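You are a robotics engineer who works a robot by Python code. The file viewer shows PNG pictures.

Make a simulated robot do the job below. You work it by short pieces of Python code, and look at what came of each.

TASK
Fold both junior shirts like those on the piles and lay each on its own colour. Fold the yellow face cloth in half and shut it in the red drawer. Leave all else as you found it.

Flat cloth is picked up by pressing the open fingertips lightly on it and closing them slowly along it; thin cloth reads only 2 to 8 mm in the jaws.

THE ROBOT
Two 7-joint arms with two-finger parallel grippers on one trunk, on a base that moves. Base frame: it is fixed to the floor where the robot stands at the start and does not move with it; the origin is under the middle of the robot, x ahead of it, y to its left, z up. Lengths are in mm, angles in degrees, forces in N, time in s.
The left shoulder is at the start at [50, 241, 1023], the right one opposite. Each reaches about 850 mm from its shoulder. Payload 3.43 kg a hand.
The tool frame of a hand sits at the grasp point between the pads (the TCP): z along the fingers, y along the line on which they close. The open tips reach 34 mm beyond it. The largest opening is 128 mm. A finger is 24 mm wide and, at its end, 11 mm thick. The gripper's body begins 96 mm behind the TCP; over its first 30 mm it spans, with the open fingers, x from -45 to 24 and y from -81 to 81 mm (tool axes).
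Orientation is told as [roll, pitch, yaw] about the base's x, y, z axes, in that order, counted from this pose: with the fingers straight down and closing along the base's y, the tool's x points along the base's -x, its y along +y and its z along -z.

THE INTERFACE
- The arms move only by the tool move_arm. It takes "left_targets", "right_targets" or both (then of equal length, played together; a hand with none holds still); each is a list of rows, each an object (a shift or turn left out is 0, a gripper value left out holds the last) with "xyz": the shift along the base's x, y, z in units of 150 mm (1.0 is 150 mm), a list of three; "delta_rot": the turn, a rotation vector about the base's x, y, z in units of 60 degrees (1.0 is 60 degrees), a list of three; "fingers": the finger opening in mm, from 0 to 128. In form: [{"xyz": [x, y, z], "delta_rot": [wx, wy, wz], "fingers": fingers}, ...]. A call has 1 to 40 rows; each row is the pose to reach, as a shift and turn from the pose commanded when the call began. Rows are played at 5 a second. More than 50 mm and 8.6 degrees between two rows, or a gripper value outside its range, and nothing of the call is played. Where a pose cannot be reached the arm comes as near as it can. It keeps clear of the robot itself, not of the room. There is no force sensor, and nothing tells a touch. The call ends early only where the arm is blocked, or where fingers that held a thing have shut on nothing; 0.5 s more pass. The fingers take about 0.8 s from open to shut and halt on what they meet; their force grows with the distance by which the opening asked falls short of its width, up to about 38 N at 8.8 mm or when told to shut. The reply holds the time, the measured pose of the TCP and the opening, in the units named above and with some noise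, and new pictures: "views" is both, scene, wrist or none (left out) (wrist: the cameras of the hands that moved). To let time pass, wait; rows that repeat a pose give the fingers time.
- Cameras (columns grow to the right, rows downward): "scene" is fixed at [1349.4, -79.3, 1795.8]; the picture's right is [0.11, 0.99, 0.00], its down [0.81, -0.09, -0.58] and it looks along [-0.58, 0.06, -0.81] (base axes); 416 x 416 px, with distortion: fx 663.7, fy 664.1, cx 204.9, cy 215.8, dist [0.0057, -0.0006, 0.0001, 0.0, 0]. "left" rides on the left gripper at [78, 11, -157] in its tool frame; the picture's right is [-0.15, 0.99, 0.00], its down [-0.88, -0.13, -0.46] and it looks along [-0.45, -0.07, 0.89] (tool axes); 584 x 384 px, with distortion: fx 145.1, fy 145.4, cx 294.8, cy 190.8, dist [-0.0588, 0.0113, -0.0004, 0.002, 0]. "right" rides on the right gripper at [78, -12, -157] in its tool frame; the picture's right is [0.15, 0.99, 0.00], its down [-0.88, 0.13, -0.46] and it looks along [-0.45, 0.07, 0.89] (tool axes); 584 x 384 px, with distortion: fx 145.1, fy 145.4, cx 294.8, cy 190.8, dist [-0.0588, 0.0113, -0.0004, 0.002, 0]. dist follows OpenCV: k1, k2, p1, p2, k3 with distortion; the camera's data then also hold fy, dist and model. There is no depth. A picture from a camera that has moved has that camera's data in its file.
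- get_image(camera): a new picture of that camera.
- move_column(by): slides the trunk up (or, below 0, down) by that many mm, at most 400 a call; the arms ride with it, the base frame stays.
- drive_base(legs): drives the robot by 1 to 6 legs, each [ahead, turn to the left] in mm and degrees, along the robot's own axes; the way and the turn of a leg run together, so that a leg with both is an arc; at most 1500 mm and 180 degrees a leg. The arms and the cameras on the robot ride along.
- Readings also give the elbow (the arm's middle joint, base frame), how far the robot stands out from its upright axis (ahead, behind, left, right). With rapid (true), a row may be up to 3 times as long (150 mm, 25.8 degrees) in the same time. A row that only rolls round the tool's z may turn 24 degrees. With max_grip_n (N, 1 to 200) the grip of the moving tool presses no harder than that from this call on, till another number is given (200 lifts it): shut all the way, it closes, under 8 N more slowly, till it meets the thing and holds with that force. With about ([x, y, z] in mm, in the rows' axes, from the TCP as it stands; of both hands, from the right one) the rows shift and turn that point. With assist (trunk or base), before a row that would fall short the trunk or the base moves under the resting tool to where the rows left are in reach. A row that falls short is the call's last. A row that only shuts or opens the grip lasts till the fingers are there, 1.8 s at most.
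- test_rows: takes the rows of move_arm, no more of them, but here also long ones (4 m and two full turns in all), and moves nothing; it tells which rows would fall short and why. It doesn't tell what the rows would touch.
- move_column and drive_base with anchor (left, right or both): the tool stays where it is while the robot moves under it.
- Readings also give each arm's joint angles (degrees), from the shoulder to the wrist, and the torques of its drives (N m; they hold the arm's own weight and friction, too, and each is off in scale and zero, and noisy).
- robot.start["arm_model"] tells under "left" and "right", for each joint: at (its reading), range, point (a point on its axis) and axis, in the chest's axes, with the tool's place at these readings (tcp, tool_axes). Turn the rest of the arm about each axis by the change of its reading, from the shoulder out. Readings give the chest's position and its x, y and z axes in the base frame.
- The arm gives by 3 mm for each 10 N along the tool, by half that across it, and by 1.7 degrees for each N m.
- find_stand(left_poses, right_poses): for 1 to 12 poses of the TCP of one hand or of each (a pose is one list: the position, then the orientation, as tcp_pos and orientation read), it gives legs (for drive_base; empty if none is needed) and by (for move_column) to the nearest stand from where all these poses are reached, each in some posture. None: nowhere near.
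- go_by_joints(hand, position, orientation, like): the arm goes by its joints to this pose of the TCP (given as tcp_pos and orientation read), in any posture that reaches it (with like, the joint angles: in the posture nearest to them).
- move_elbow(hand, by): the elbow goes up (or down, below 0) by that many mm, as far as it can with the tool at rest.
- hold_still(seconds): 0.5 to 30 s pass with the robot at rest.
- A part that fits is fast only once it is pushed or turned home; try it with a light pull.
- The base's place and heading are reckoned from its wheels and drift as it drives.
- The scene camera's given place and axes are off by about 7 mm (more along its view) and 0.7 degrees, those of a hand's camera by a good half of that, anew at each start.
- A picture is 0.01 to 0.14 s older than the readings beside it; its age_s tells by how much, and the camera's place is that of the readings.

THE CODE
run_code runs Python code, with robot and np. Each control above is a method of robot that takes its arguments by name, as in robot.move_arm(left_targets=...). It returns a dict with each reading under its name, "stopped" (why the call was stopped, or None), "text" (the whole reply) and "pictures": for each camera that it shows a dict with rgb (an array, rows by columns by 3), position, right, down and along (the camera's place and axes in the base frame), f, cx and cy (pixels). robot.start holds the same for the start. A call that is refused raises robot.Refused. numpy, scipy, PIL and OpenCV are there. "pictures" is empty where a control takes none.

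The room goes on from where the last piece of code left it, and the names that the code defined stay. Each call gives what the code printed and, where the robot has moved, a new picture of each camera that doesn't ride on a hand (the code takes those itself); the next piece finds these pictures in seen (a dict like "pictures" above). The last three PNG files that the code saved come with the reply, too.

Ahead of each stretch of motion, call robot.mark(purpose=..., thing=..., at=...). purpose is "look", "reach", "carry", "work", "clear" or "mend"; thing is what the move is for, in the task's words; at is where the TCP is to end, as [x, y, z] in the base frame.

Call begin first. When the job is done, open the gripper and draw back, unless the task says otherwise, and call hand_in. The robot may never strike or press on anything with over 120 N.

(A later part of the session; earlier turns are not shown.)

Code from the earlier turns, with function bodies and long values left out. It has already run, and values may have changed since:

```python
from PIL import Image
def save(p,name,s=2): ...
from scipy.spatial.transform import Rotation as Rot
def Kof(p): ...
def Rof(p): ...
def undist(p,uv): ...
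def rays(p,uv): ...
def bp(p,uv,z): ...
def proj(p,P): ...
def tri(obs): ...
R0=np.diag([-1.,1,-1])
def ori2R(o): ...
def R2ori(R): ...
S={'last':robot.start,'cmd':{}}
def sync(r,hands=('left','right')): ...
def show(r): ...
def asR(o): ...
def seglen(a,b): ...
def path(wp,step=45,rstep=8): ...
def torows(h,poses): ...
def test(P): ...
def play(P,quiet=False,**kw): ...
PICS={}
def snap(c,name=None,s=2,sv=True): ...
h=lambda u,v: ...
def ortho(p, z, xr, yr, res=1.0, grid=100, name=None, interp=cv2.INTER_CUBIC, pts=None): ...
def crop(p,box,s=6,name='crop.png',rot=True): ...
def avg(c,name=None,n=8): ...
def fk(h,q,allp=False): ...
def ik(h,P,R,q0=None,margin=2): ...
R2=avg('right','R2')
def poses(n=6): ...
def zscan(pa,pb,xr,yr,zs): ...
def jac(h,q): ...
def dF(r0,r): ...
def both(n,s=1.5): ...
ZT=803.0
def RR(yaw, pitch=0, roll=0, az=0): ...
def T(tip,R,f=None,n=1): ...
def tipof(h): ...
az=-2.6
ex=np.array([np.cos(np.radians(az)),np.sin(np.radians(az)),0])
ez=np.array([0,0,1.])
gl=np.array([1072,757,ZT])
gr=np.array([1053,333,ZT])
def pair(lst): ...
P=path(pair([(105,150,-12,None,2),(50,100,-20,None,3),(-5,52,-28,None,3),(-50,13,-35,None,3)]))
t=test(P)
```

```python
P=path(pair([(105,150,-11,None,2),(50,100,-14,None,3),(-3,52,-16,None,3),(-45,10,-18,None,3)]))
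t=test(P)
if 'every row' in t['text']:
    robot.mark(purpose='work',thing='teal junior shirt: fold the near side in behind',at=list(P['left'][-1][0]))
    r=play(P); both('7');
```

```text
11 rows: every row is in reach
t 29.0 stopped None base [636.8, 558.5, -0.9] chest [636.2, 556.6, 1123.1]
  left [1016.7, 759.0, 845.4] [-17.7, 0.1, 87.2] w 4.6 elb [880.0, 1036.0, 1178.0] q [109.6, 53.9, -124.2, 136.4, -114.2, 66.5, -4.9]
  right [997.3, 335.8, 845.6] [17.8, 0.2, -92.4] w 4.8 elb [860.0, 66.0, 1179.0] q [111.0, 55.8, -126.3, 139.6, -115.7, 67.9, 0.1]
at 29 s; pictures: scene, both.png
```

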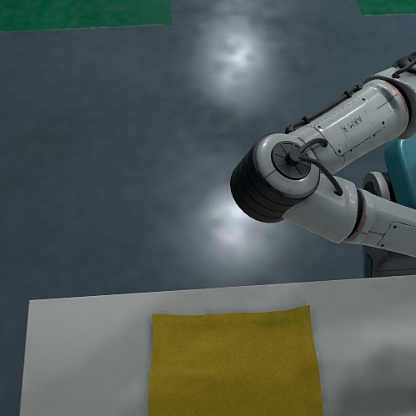

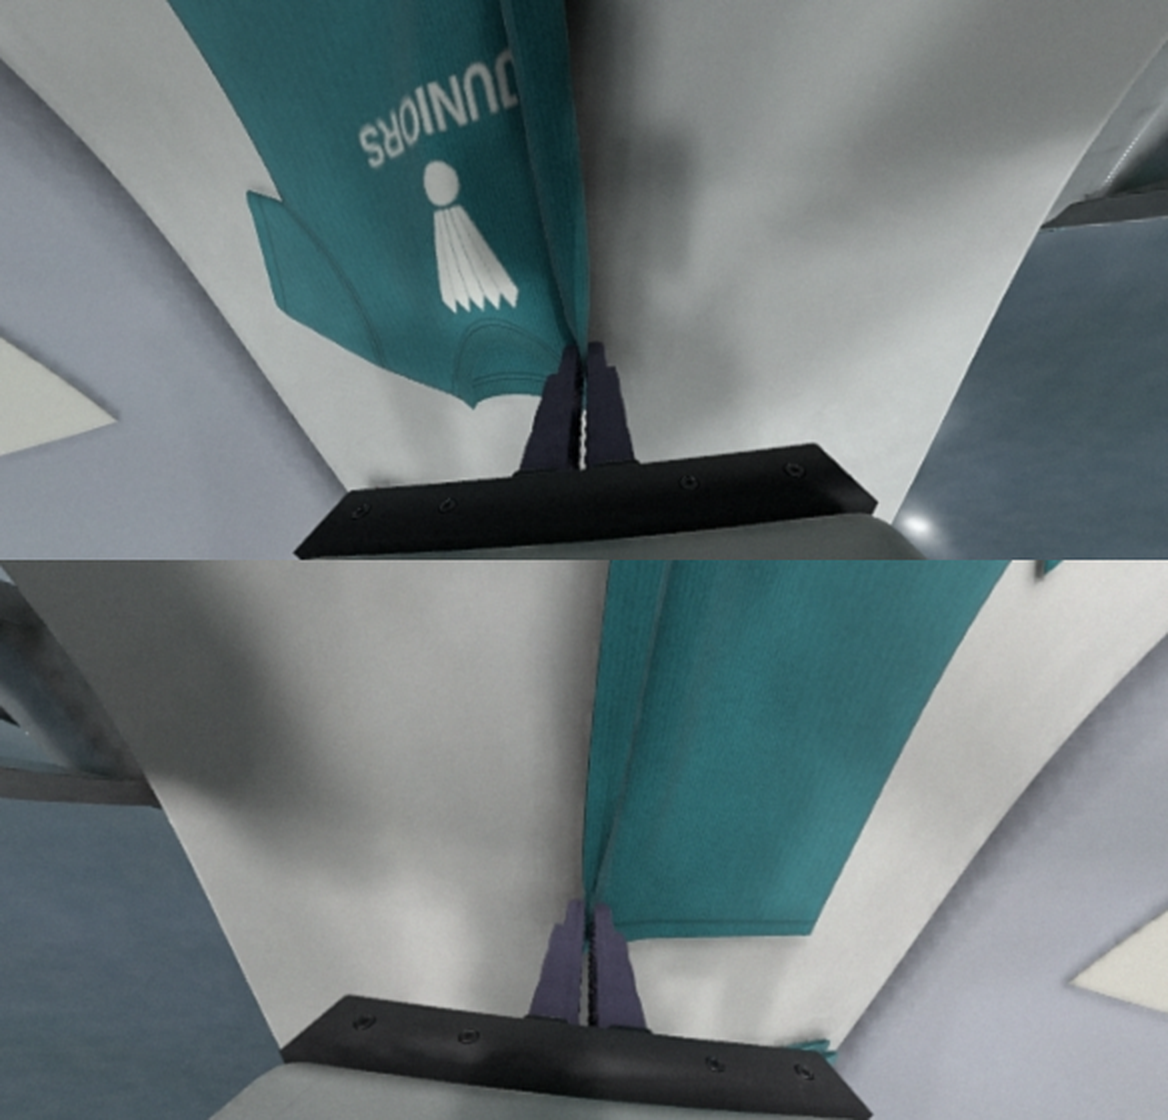

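```python
P=path(pair([(-55,13,-14,30,2),(-75,22,-9,50,2),(-78,55,-6,60,1),(20,130,0,60,3)]))
t=test(P)
if 'every row' in t['text']:
    robot.mark(purpose='clear',thing='teal junior shirt',at=list(P['left'][-1][0]))
    r=play(P); a,b=both('8')
def omap(n,z=806,xr=(880,1420),yr=(230,860),res=1.0,name='o1.png',pts=None,grid=50):
    a=ortho(PICS['L'+n],z,xr,yr,res,grid=grid,pts=pts);b=ortho(PICS['R'+n],z,xr,yr,res,grid=grid,pts=pts)
    Image.fromarray(np.hstack([a,b])).save(name)
omap('8')
```

```text
8 rows: every row is in reach
t 31.3 stopped None base [636.8, 558.5, -0.9] chest [636.0, 556.6, 1122.2]
  left [1091.6, 755.3, 967.7] [0.0, 0.1, 87.1] w 60.3 elb [906.0, 991.0, 1230.0] q [118.5, 42.5, -112.4, 102.4, -70.2, 83.5, -37.7]
  right [1072.9, 332.5, 967.6] [0.0, 0.2, -92.7] w 59.6 elb [881.0, 102.0, 1231.0] q [120.7, 46.2, -114.2, 106.2, -70.2, 83.2, -33.6]
at 31 s; pictures: scene, both.png, o1.png
```

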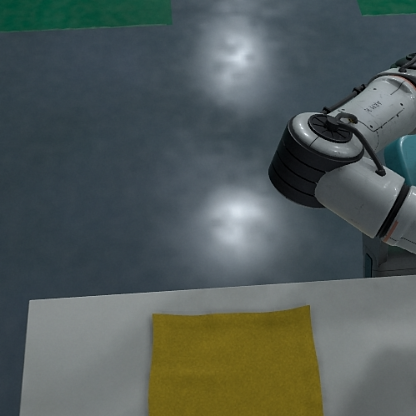

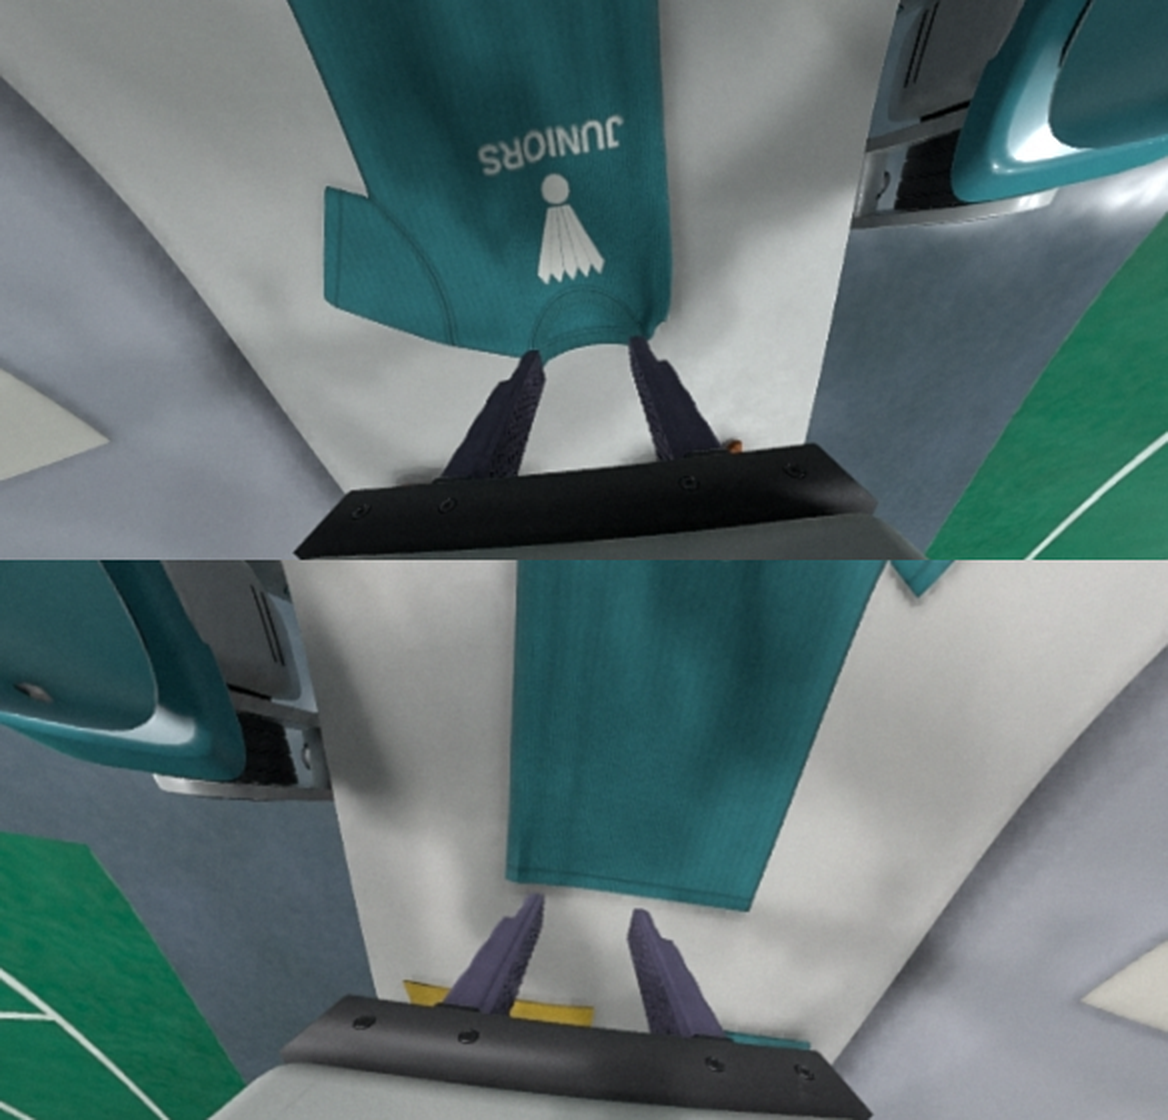

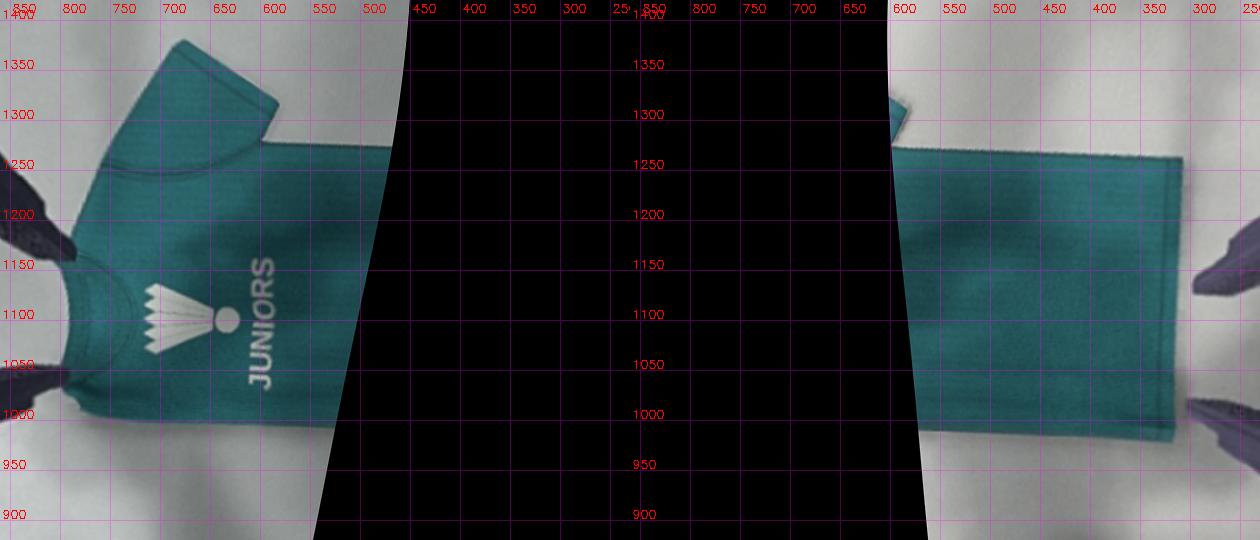

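```python
gl=np.array([1201,757,ZT]);gr=np.array([1182,333,ZT])
P=path(pair([(-15,50,0,60,3),(0,15,0,60,1),(0,-2.5,0,60,2)]))
t=test(P)
if 'every row' in t['text']:
    robot.mark(purpose='reach',thing='teal junior shirt',at=list(P['left'][-1][0]))
    r=play(P)
    robot.mark(purpose='work',thing='teal junior shirt: pinch the far fold line',at=list(P['left'][-1][0]))
    r=play(path({'left':[(None,None,0,6)],'right':[(None,None,0,6)]})); both('9')
```

```text
6 rows: every row is in reach
t 32.9 stopped None base [636.8, 558.5, -0.9] chest [635.2, 556.5, 1123.0]
  left [1201.2, 757.1, 837.5] [-0.2, 0.1, 87.2] w 60.3 elb [968.0, 929.0, 1155.0] q [98.2, 29.1, -114.3, 72.2, -76.5, 73.0, -52.7]
  right [1182.2, 332.8, 836.4] [0.2, 0.2, -92.7] w 59.6 elb [951.0, 163.0, 1164.0] q [100.5, 32.0, -117.3, 77.2, -75.8, 71.0, -47.2]
t 40.3 stopped None base [636.8, 558.5, -0.9] chest [635.3, 556.6, 1122.8]
  left [1201.9, 756.5, 837.7] [0.1, 0.1, 87.1] w 4.2 elb [969.0, 927.0, 1154.0] q [98.1, 28.7, -114.1, 71.5, -76.2, 73.5, -53.0]
  right [1182.4, 333.2, 836.6] [0.4, 0.3, -92.5] w 6.2 elb [951.0, 162.0, 1164.0] q [100.6, 32.2, -117.3, 77.5, -75.9, 70.8, -47.3]
at 40 s; pictures: scene, both.png
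```

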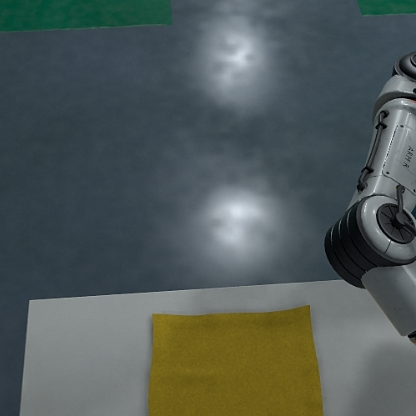

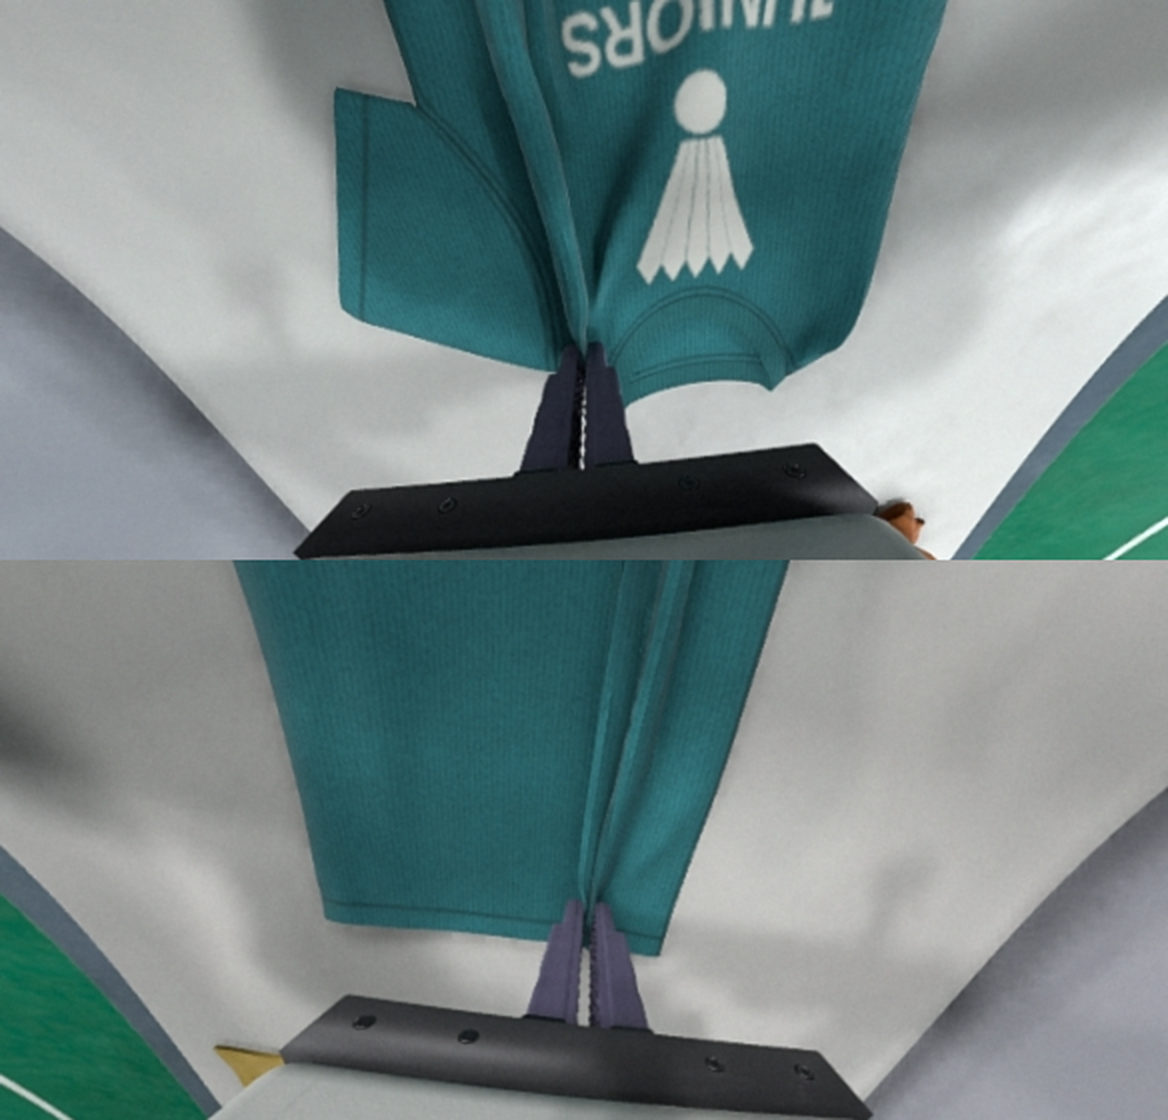

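```python
show(S['last']); print(S['cmd']['left'][0],S['cmd']['right'][0])
both('9'); omap('9')
```

```text
t 40.3 stopped None base [636.8, 558.5, -0.9] chest [635.3, 556.6, 1122.8]
  left [1201.9, 756.5, 837.7] [0.1, 0.1, 87.1] w 4.2 elb [969.0, 927.0, 1154.0] q [98.1, 28.7, -114.1, 71.5, -76.2, 73.5, -53.0]
  right [1182.4, 333.2, 836.6] [0.4, 0.3, -92.5] w 6.2 elb [951.0, 162.0, 1164.0] q [100.6, 32.2, -117.3, 77.5, -75.9, 70.8, -47.3]
[1201.   757.   834.5] [1182.   333.   834.5]
at 40 s; pictures: both.png, o1.png
```

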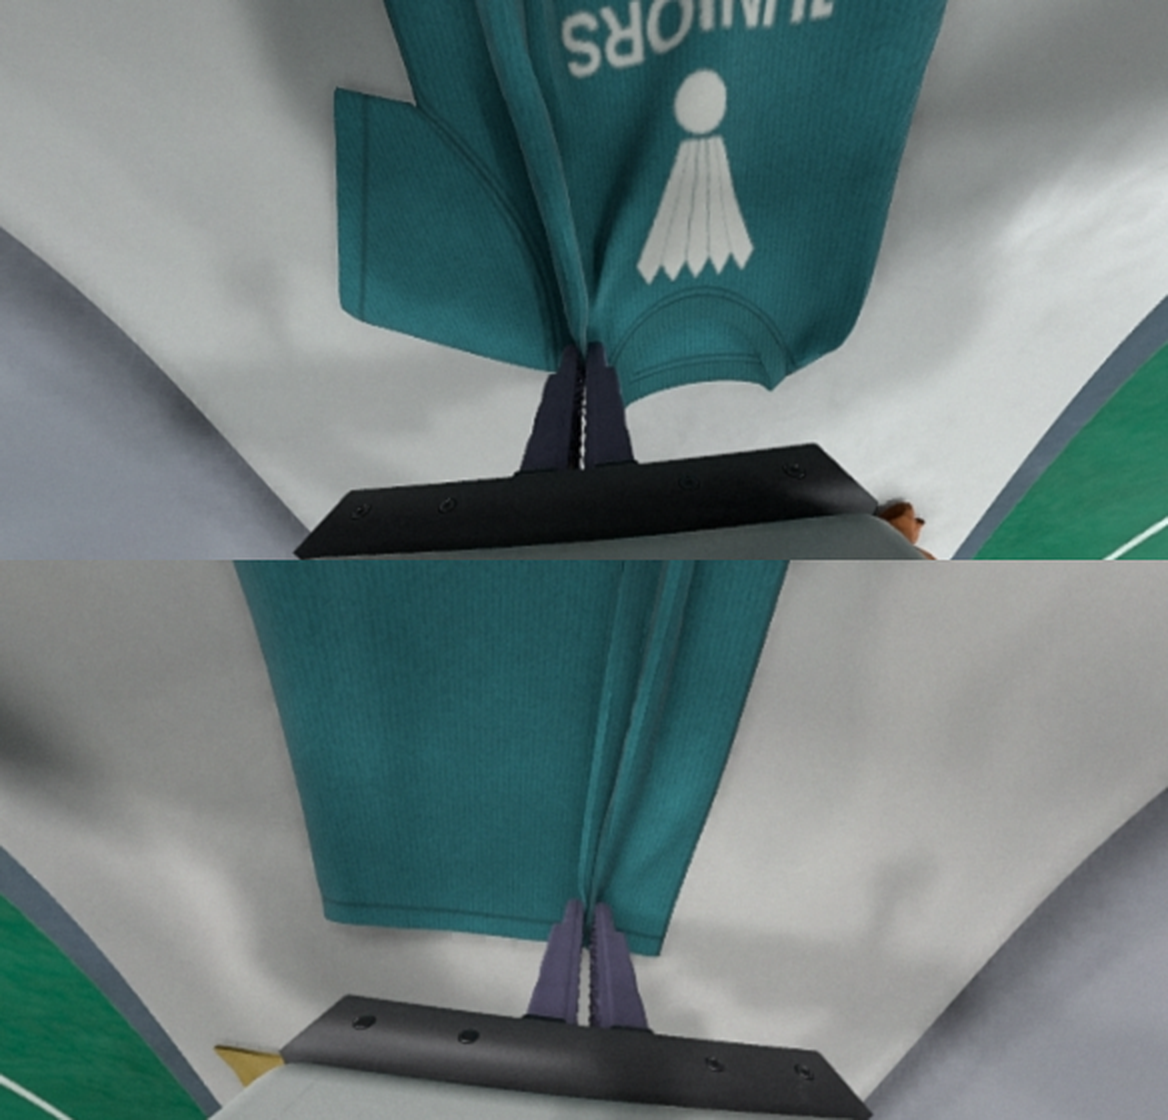

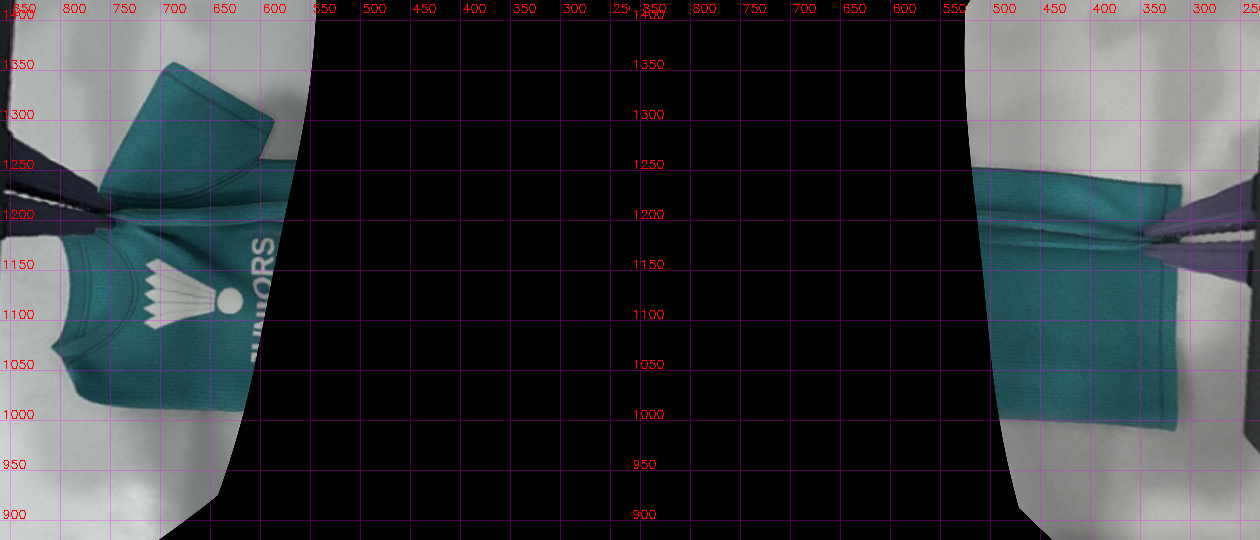

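```python
P=path(pair([(-12,25,0,None,1),(-70,100,0,None,3),(-135,155,0,None,3),(-185,178,0,None,2)]))
t=test(P)
if 'every row' in t['text']:
    robot.mark(purpose='work',thing='teal junior shirt: fold the far side in behind',at=list(P['left'][-1][0]))
    r=play(P); both('10'); omap('10')
```

```text
9 rows: every row is in reach
t 42.6 stopped None base [636.8, 558.5, -0.9] chest [636.4, 556.7, 1122.0]
  left [1016.8, 765.7, 1014.8] [0.0, 0.1, 87.6] w 4.2 elb [862.0, 1024.0, 1245.0] q [127.6, 50.9, -109.3, 116.8, -64.7, 89.4, -30.0]
  right [996.9, 341.6, 1015.0] [0.4, 0.2, -92.5] w 6.2 elb [844.0, 80.0, 1247.0] q [129.2, 52.0, -109.6, 120.4, -64.1, 88.7, -24.1]
at 44 s; pictures: scene, both.png, o1.png
```

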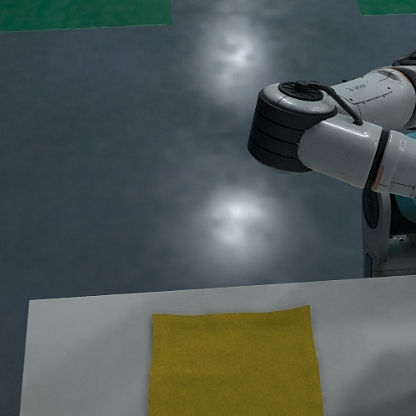

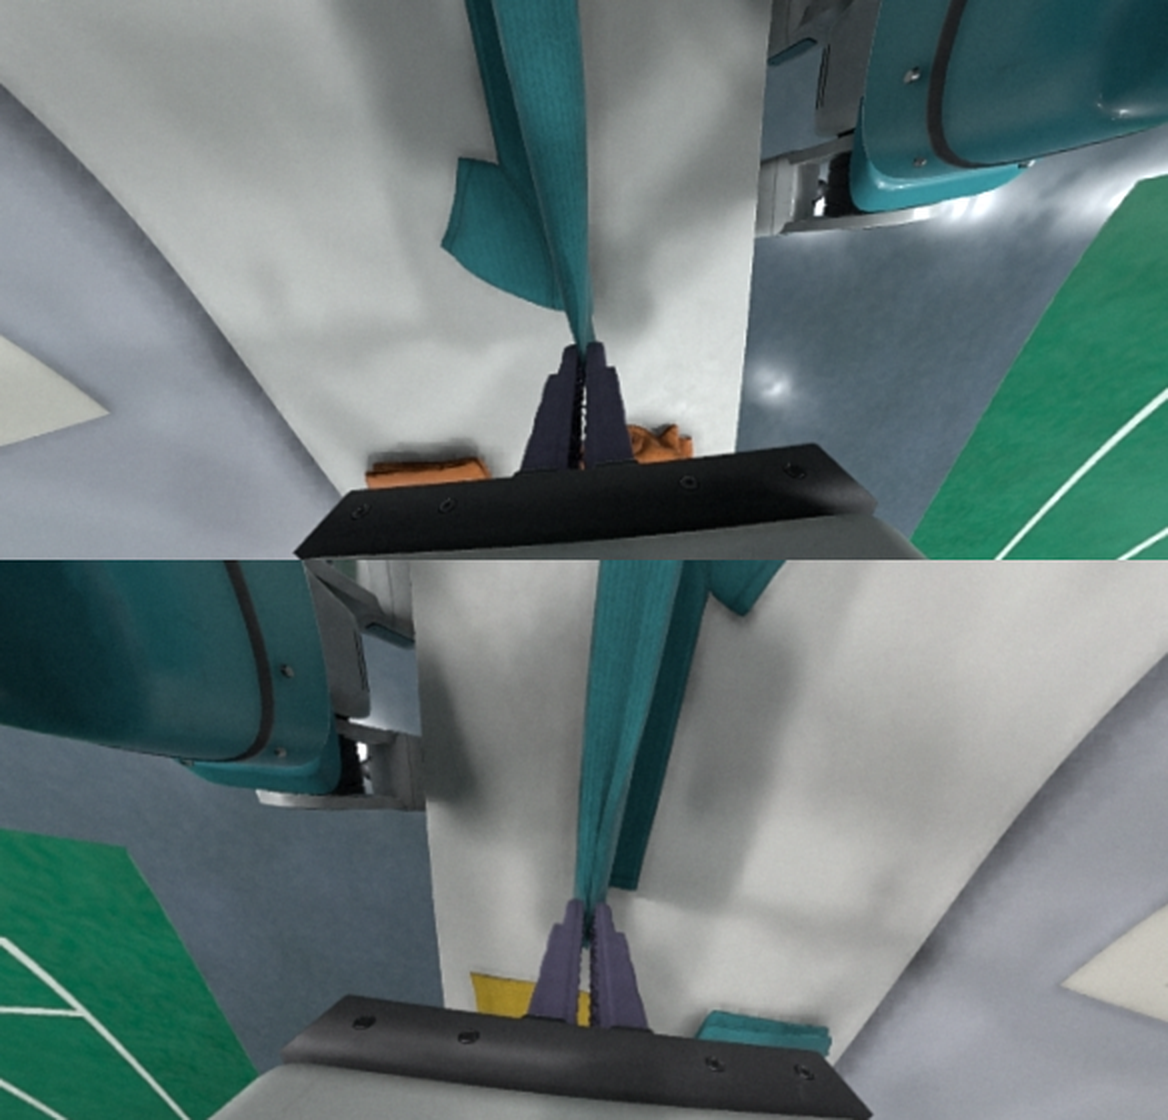

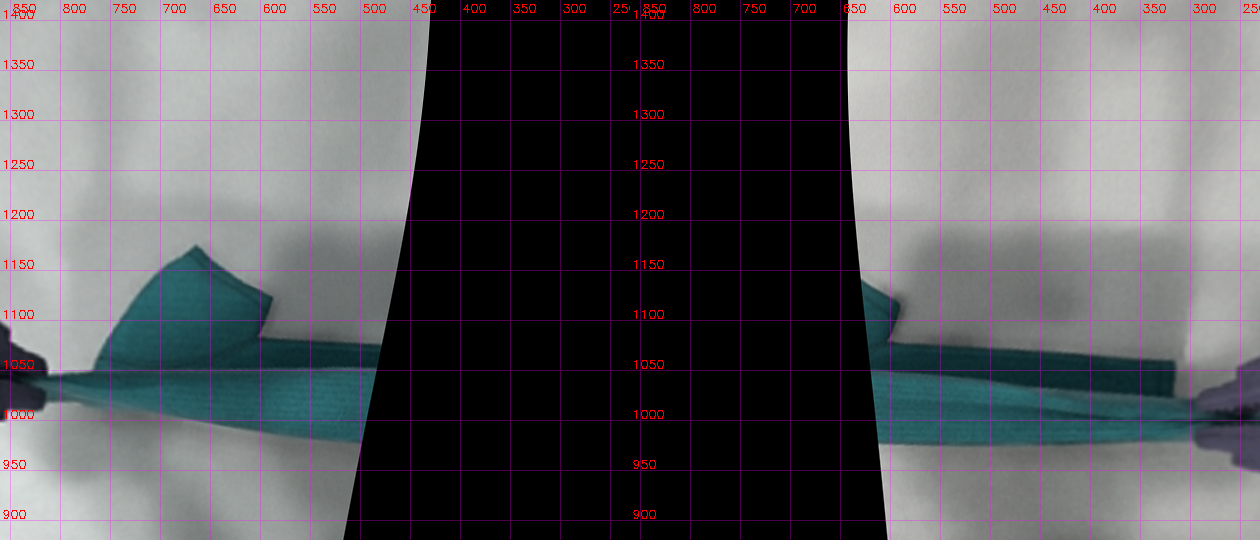

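```python
P=path(pair([(-183,160,0,None,1),(-135,124,2,None,3),(-85,84,6,None,3),(-48,46,10,None,2),(-24,10,14,None,2)]))
t=test(P)
if 'every row' in t['text']:
    robot.mark(purpose='work',thing='teal junior shirt: fold the far side in behind',at=list(P['left'][-1][0]))
    r=play(P); both('11'); omap('11')
```

```text
11 rows: every row is in reach
t 46.7 stopped None base [636.8, 558.5, -0.9] chest [636.2, 556.6, 1123.2]
  left [1185.5, 757.7, 846.0] [13.8, -0.1, 87.5] w 4.2 elb [984.0, 892.0, 1146.0] q [96.1, 21.8, -114.2, 56.3, -66.0, 87.4, -61.8]
  right [1166.9, 334.1, 846.0] [-14.0, 0.2, -92.6] w 5.3 elb [968.0, 192.0, 1151.0] q [97.2, 26.0, -114.6, 62.4, -65.8, 85.8, -56.7]
at 48 s; pictures: scene, both.png, o1.png
```

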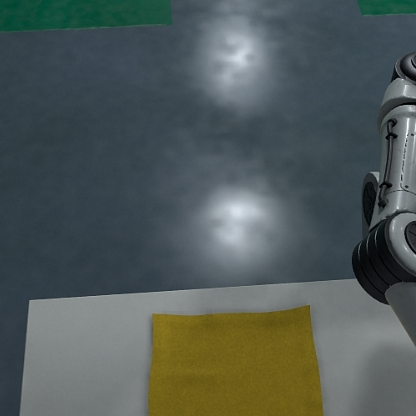

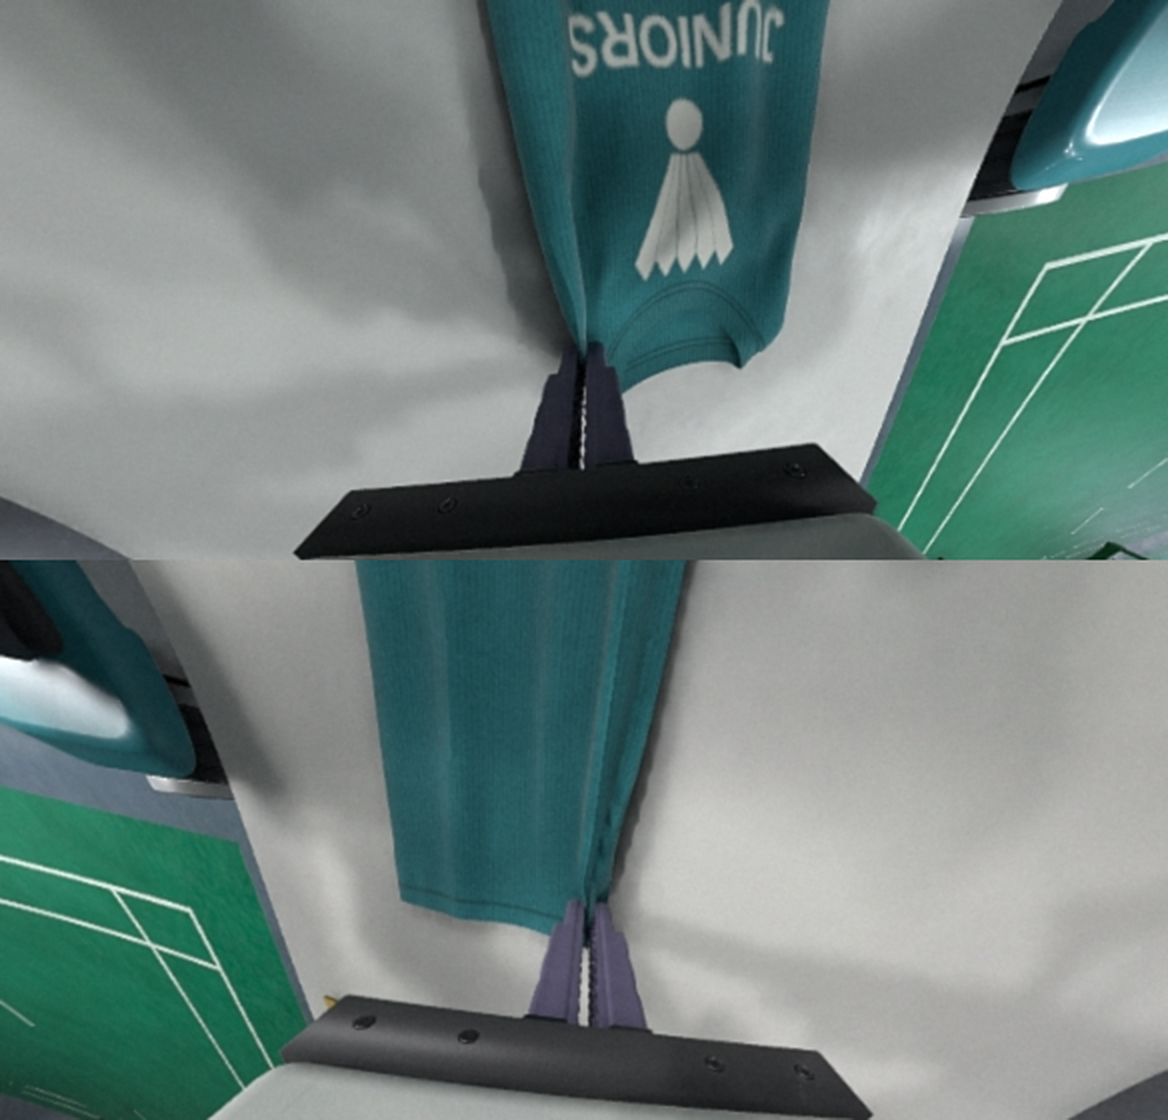

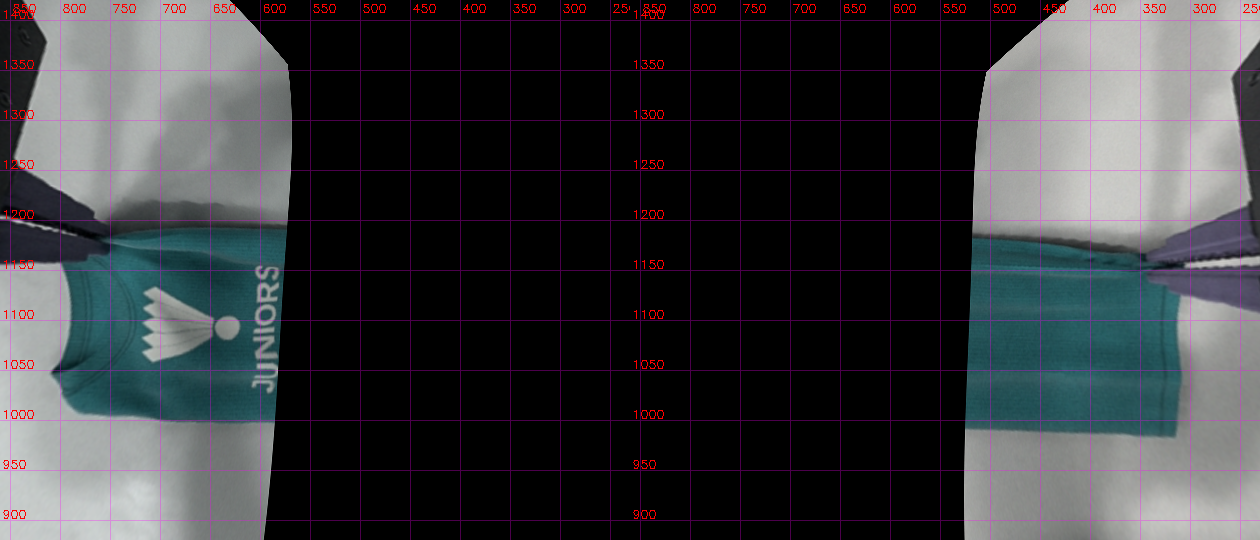

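```python
wp=pair([(-19,10,14,None,1),(-13,13,12,30,2),(5,22,8,50,2),(8,55,5,60,1)])
wp['left'].append(T([1020,600,ZT+140],RR(180,-10,0,az),60))
wp['right'].append(T([1180,500,ZT+140],RR(-180,8,0,az),60))
P=path(wp)
t=test(P)
if 'every row' in t['text']:
    robot.mark(purpose='clear',thing='teal junior shirt',at=list(P['left'][-1][0]))
    r=play(P); both('12'); omap('12',z=812)
```

```text
18 rows: every row is in reach
t 51.8 stopped None base [636.8, 558.5, -0.9] chest [636.1, 556.5, 1122.8]
  left [1013.7, 600.6, 976.7] [-0.2, 10.3, 177.5] w 59.6 elb [917.0, 877.0, 1318.0] q [132.3, 18.6, -115.6, 116.7, -67.1, 65.2, 84.2]
  right [1184.7, 499.9, 977.3] [0.0, -7.9, 177.1] w 60.1 elb [976.0, 319.0, 1227.0] q [111.4, 1.9, -118.5, 49.3, -50.5, 90.6, 42.4]
at 52 s; pictures: scene, both.png, o1.png
```

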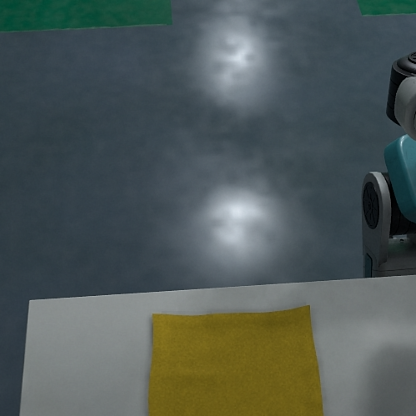

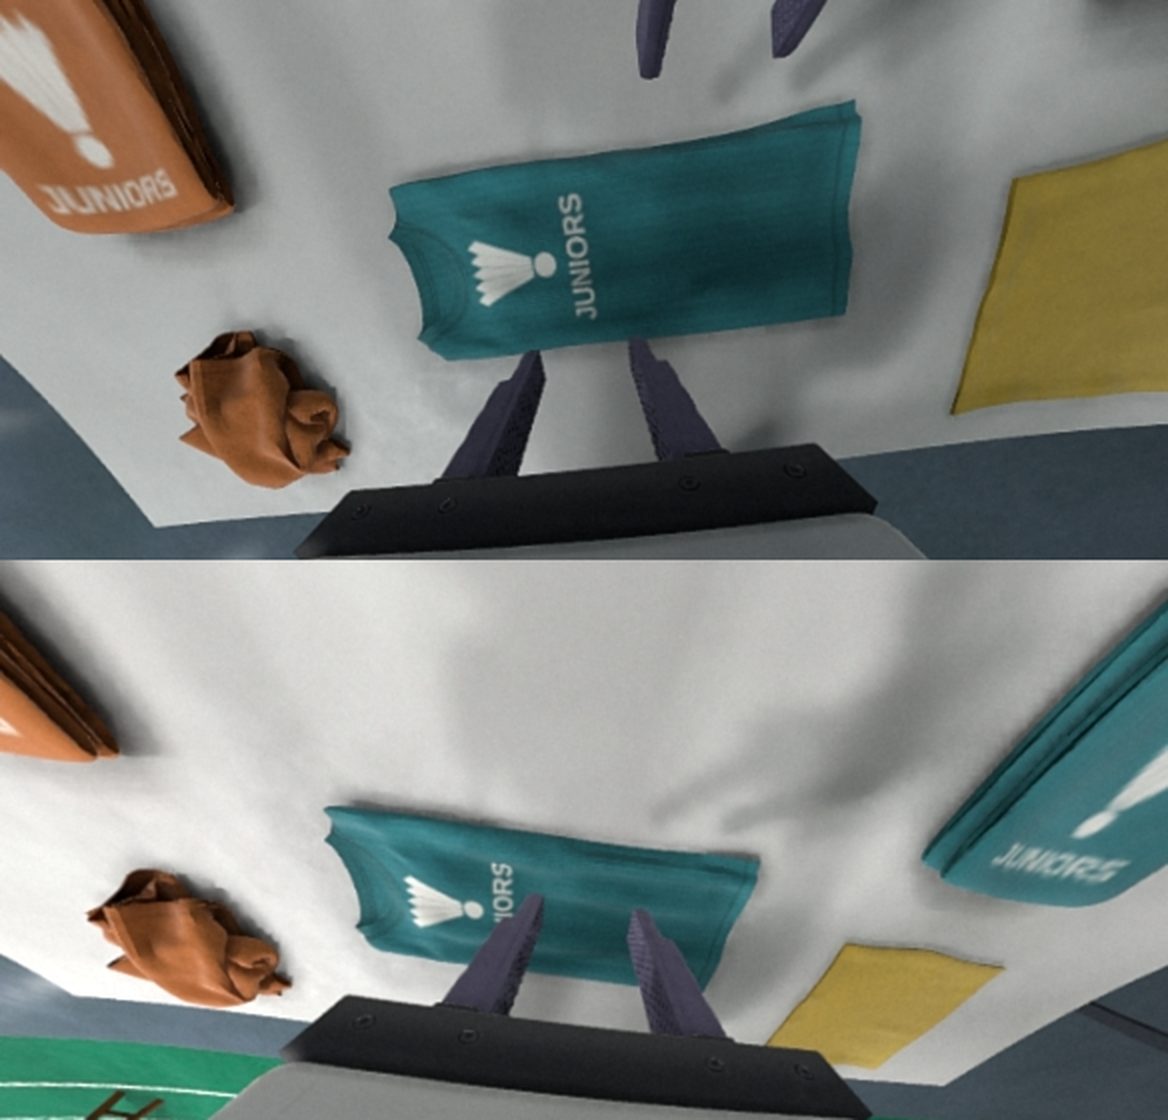

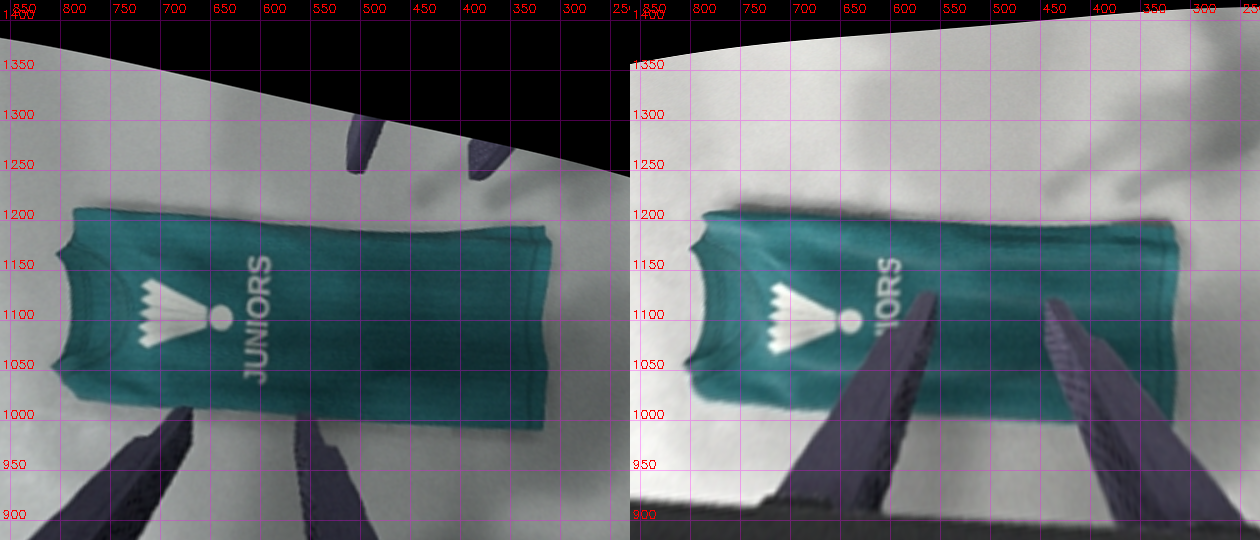

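```python
def grip2(c,azz,half,pitch=0,lean=(10,8),f=None,n=1):
    """two hands side by side on a line; frame turned by azz: x = shirt's hem->collar direction, left hand at +y. pitch<0: fingers point to +x. lean: wrists apart"""
    Z=Rot.from_euler('z',azz,degrees=True).as_matrix(); out={}
    for hh,s,le in (('left',1,lean[0]),('right',-1,lean[1])):
        R=Z@Rot.from_euler('y',pitch,degrees=True).as_matrix()@Rot.from_euler('x',-s*le,degrees=True).as_matrix()@Rot.from_euler('z',90,degrees=True).as_matrix()@R0
        out[hh]=T(np.array(c,float)+Z@np.array([0,s*half,0]),R,f,n)
    return out
def seq(lst): return {hh:[w[hh] for w in lst] for hh in lst[0]}
c=np.array([1099,550,ZT]);A0=87.3
for lean in ((6,6),(10,8),(14,10)):
    P=path(seq([grip2(c+[0,0,40],A0,66,0,lean,60),grip2(c+[0,0,0],A0,66,0,lean,60)])); print(lean,R2ori(P['left'][-1][1]),P['left'][-1][0],P['right'][-1][0]); test(P)
for o in zscan(R2,PICS['R12'],(1190,1330),(-30,110),range(825,860,3)): print(o)
print('hips',tri([(PICS['L8'],h(868,183)),(PICS['L10'],h(790,175))]))
```

```text
(6, 6) [  0.    6.  177.3] [1029.5  553.3  836.8] [1168.5  546.7  836.8]
4 rows: every row is in reach
(10, 8) [  0.   10.  177.3] [1027.2  553.4  836.5] [1169.7  546.7  836.7]
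4 rows: every row is in reach
(14, 10) [  0.   14.  177.3] [1024.9  553.5  836. ] [1170.8  546.6  836.5]
4 rows: every row is in reach
(825, 0.5118, -10, -4)
(828, 0.6272, -10, -2)
(831, 0.6332, -8, 0)
(834, 0.6271, -4, 2)
(837, 0.6192, -1, 3)
(840, 0.6158, 3, 5)
(843, 0.6145, 6, 7)
(846, 0.6033, 10, 9)
(849, 0.5355, 10, 10)
(852, 0.3295, 10, 10)
(855, 0.1242, -10, 10)
(858, 0.09, -10, 10)
hips (array([735.4, 673.7, 728.1]), [array([ 2.6, -4.9]), array([-1.7,  4.4])])
at 52 s; pictures: scene
```

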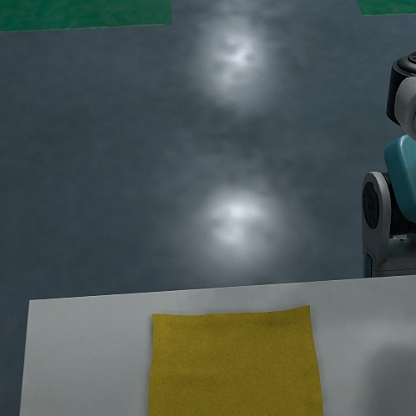

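```python
lean=(10,8)
P=path(seq([grip2(c+[0,0,55],A0,66,0,lean,60,3),grip2(c+[0,0,18],A0,66,0,lean,60),grip2(c+[0,0,0.5],A0,66,0,lean,60,2)]))
robot.mark(purpose='reach',thing='teal junior shirt',at=list(P['left'][-1][0]))
r=play(P); print(S['cmd']['left'][0],S['cmd']['right'][0]); both('13');
```

```text
t 53.3 stopped None base [636.8, 558.5, -0.9] chest [635.2, 556.6, 1122.7]
  left [1027.4, 553.0, 839.8] [0.0, 10.4, 177.4] w 59.4 elb [969.0, 792.0, 1256.0] q [117.6, 2.5, -126.5, 109.0, -82.7, 51.1, 96.3]
  right [1169.8, 547.0, 839.7] [-0.1, -7.8, 177.4] w 60.1 elb [990.0, 350.0, 1158.0] q [98.6, -4.0, -122.2, 49.9, -55.0, 76.8, 47.0]
[1027.2  553.4  837. ] [1169.7  546.7  837.2]
at 53 s; pictures: scene, both.png
```

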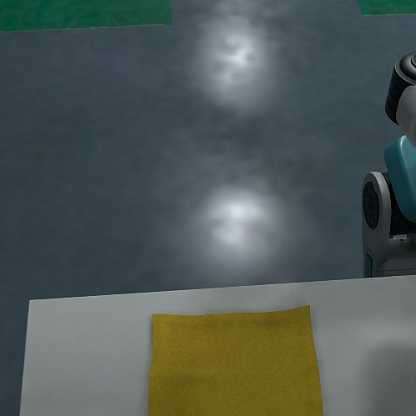

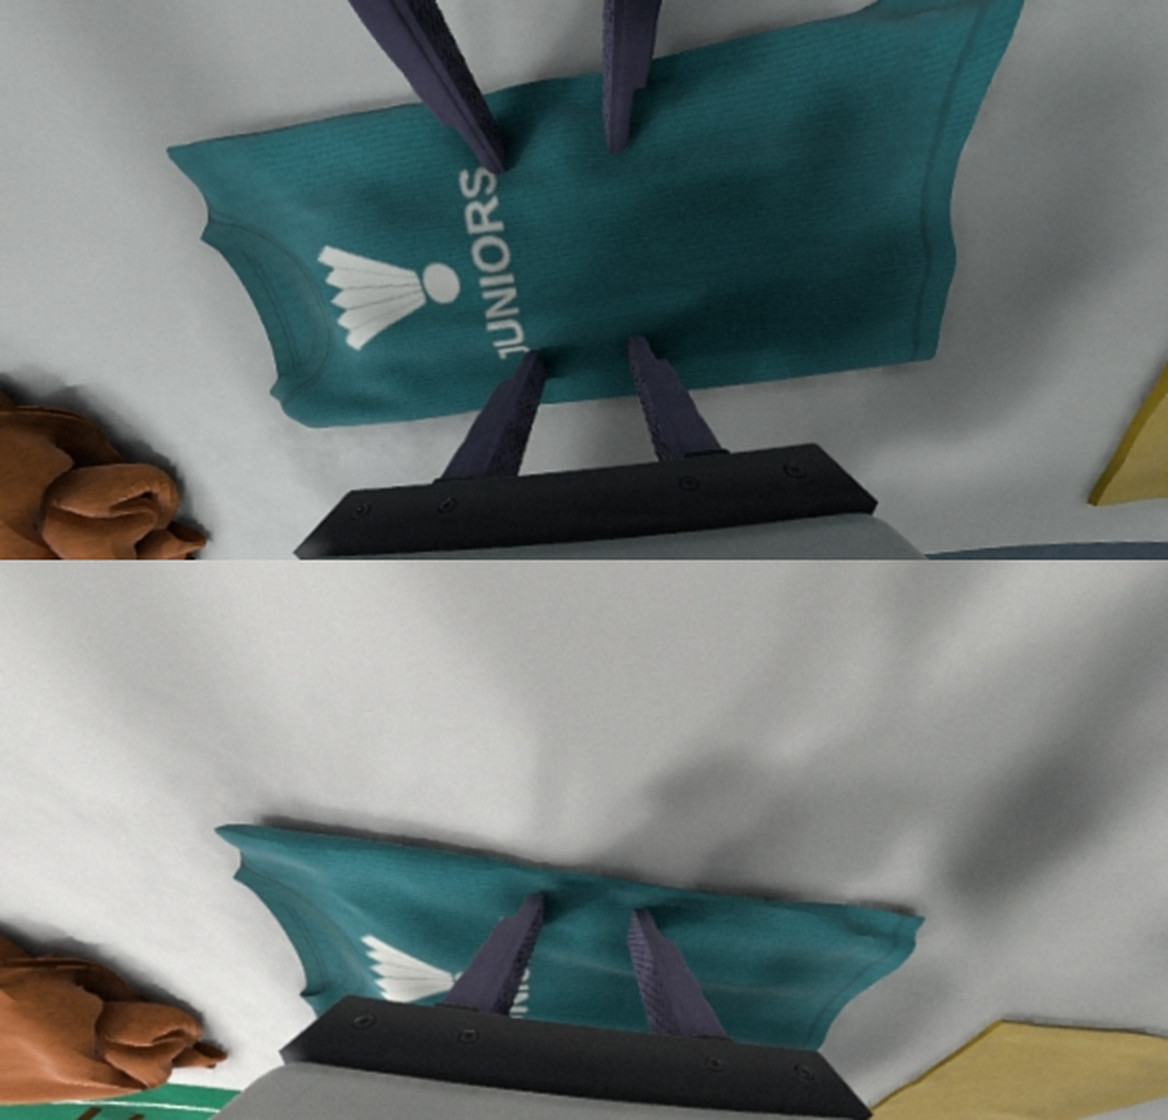

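```python
robot.mark(purpose='work',thing='teal junior shirt: pinch the middle line',at=list(S['cmd']['left'][0]))
r=play(path({'left':[(None,None,0,7)],'right':[(None,None,0,7)]})); both('14');
```

```text
t 57.0 stopped None base [636.8, 558.5, -0.9] chest [635.3, 556.8, 1122.5]
  left [1027.9, 553.1, 840.0] [-0.2, 10.2, 177.4] w 7.3 elb [969.0, 791.0, 1256.0] q [117.6, 2.4, -126.3, 108.7, -82.3, 51.4, 95.9]
  right [1170.0, 547.1, 840.3] [-0.1, -7.5, 177.2] w 8.1 elb [990.0, 349.0, 1159.0] q [98.8, -3.8, -122.2, 50.4, -55.1, 76.6, 47.4]
at 57 s; pictures: scene, both.png
```

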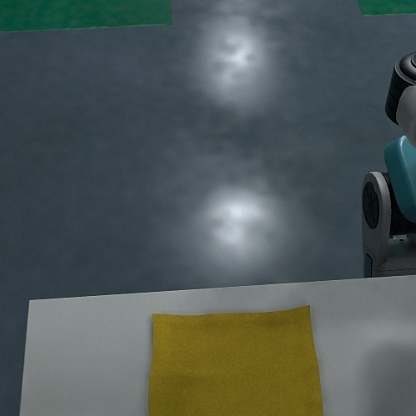

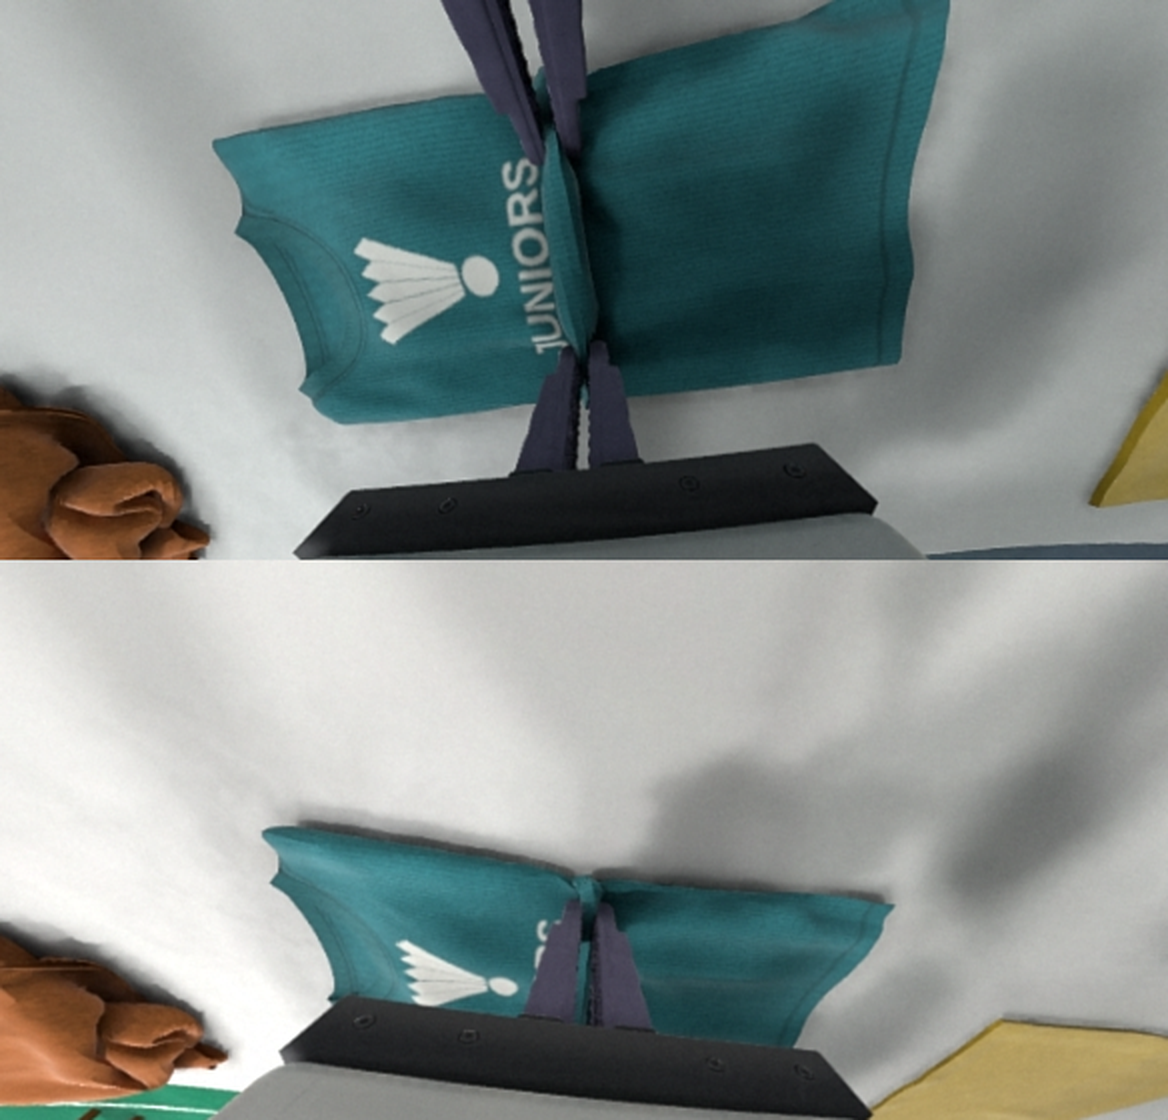

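```python
from scipy.interpolate import PchipInterpolator
def curve(keys,fn):
    """keys: list of (row number, params); smooth interpolation, fn(params)-> {hand: T(...)}"""
    ts=[k[0] for k in keys]; V=np.array([k[1] for k in keys],float)
    I=PchipInterpolator(ts,V,axis=0)
    return path(seq([fn(I(t)) for t in range(1,int(ts[-1])+1)]),step=49,rstep=8.5)
g2=lambda v:grip2(v[:3],v[3],v[4],v[5],(v[6],v[7]))
P=curve([(0,[1099,550,803.5,A0,66,0,10,8]),(2,[1099,552,840,A0,66,0,10,8]),(7,[1090,565,1010,A0,66,0,10,8]),(10,[1080,565,1075,72,66,0,11,10]),(16,[1080,560,1110,28,66,-10,13,13]),(21,[1100,556,1120,-1,66,-25,14,14])],g2)
t=test(P)
if 'every row' in t['text']:
    robot.mark(purpose='carry',thing='teal junior shirt',at=list(P['left'][-1][0]))
    r=play(P); both('15')
```

```text
21 rows: every row is in reach
t 61.8 stopped None base [636.8, 558.5, -0.9] chest [636.1, 556.5, 1123.1]
  left [1088.1, 630.4, 1150.0] [-25.8, 12.8, 82.8] w 7.0 elb [897.0, 965.0, 1281.0] q [127.3, 36.9, -89.7, 106.3, -73.4, 81.1, -20.7]
  right [1085.0, 482.3, 1149.9] [-25.5, -12.8, 95.1] w 7.5 elb [819.0, 178.0, 1366.0] q [152.7, 29.1, -121.1, 105.7, -53.0, 60.7, 150.4]
at 63 s; pictures: scene, both.png
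```

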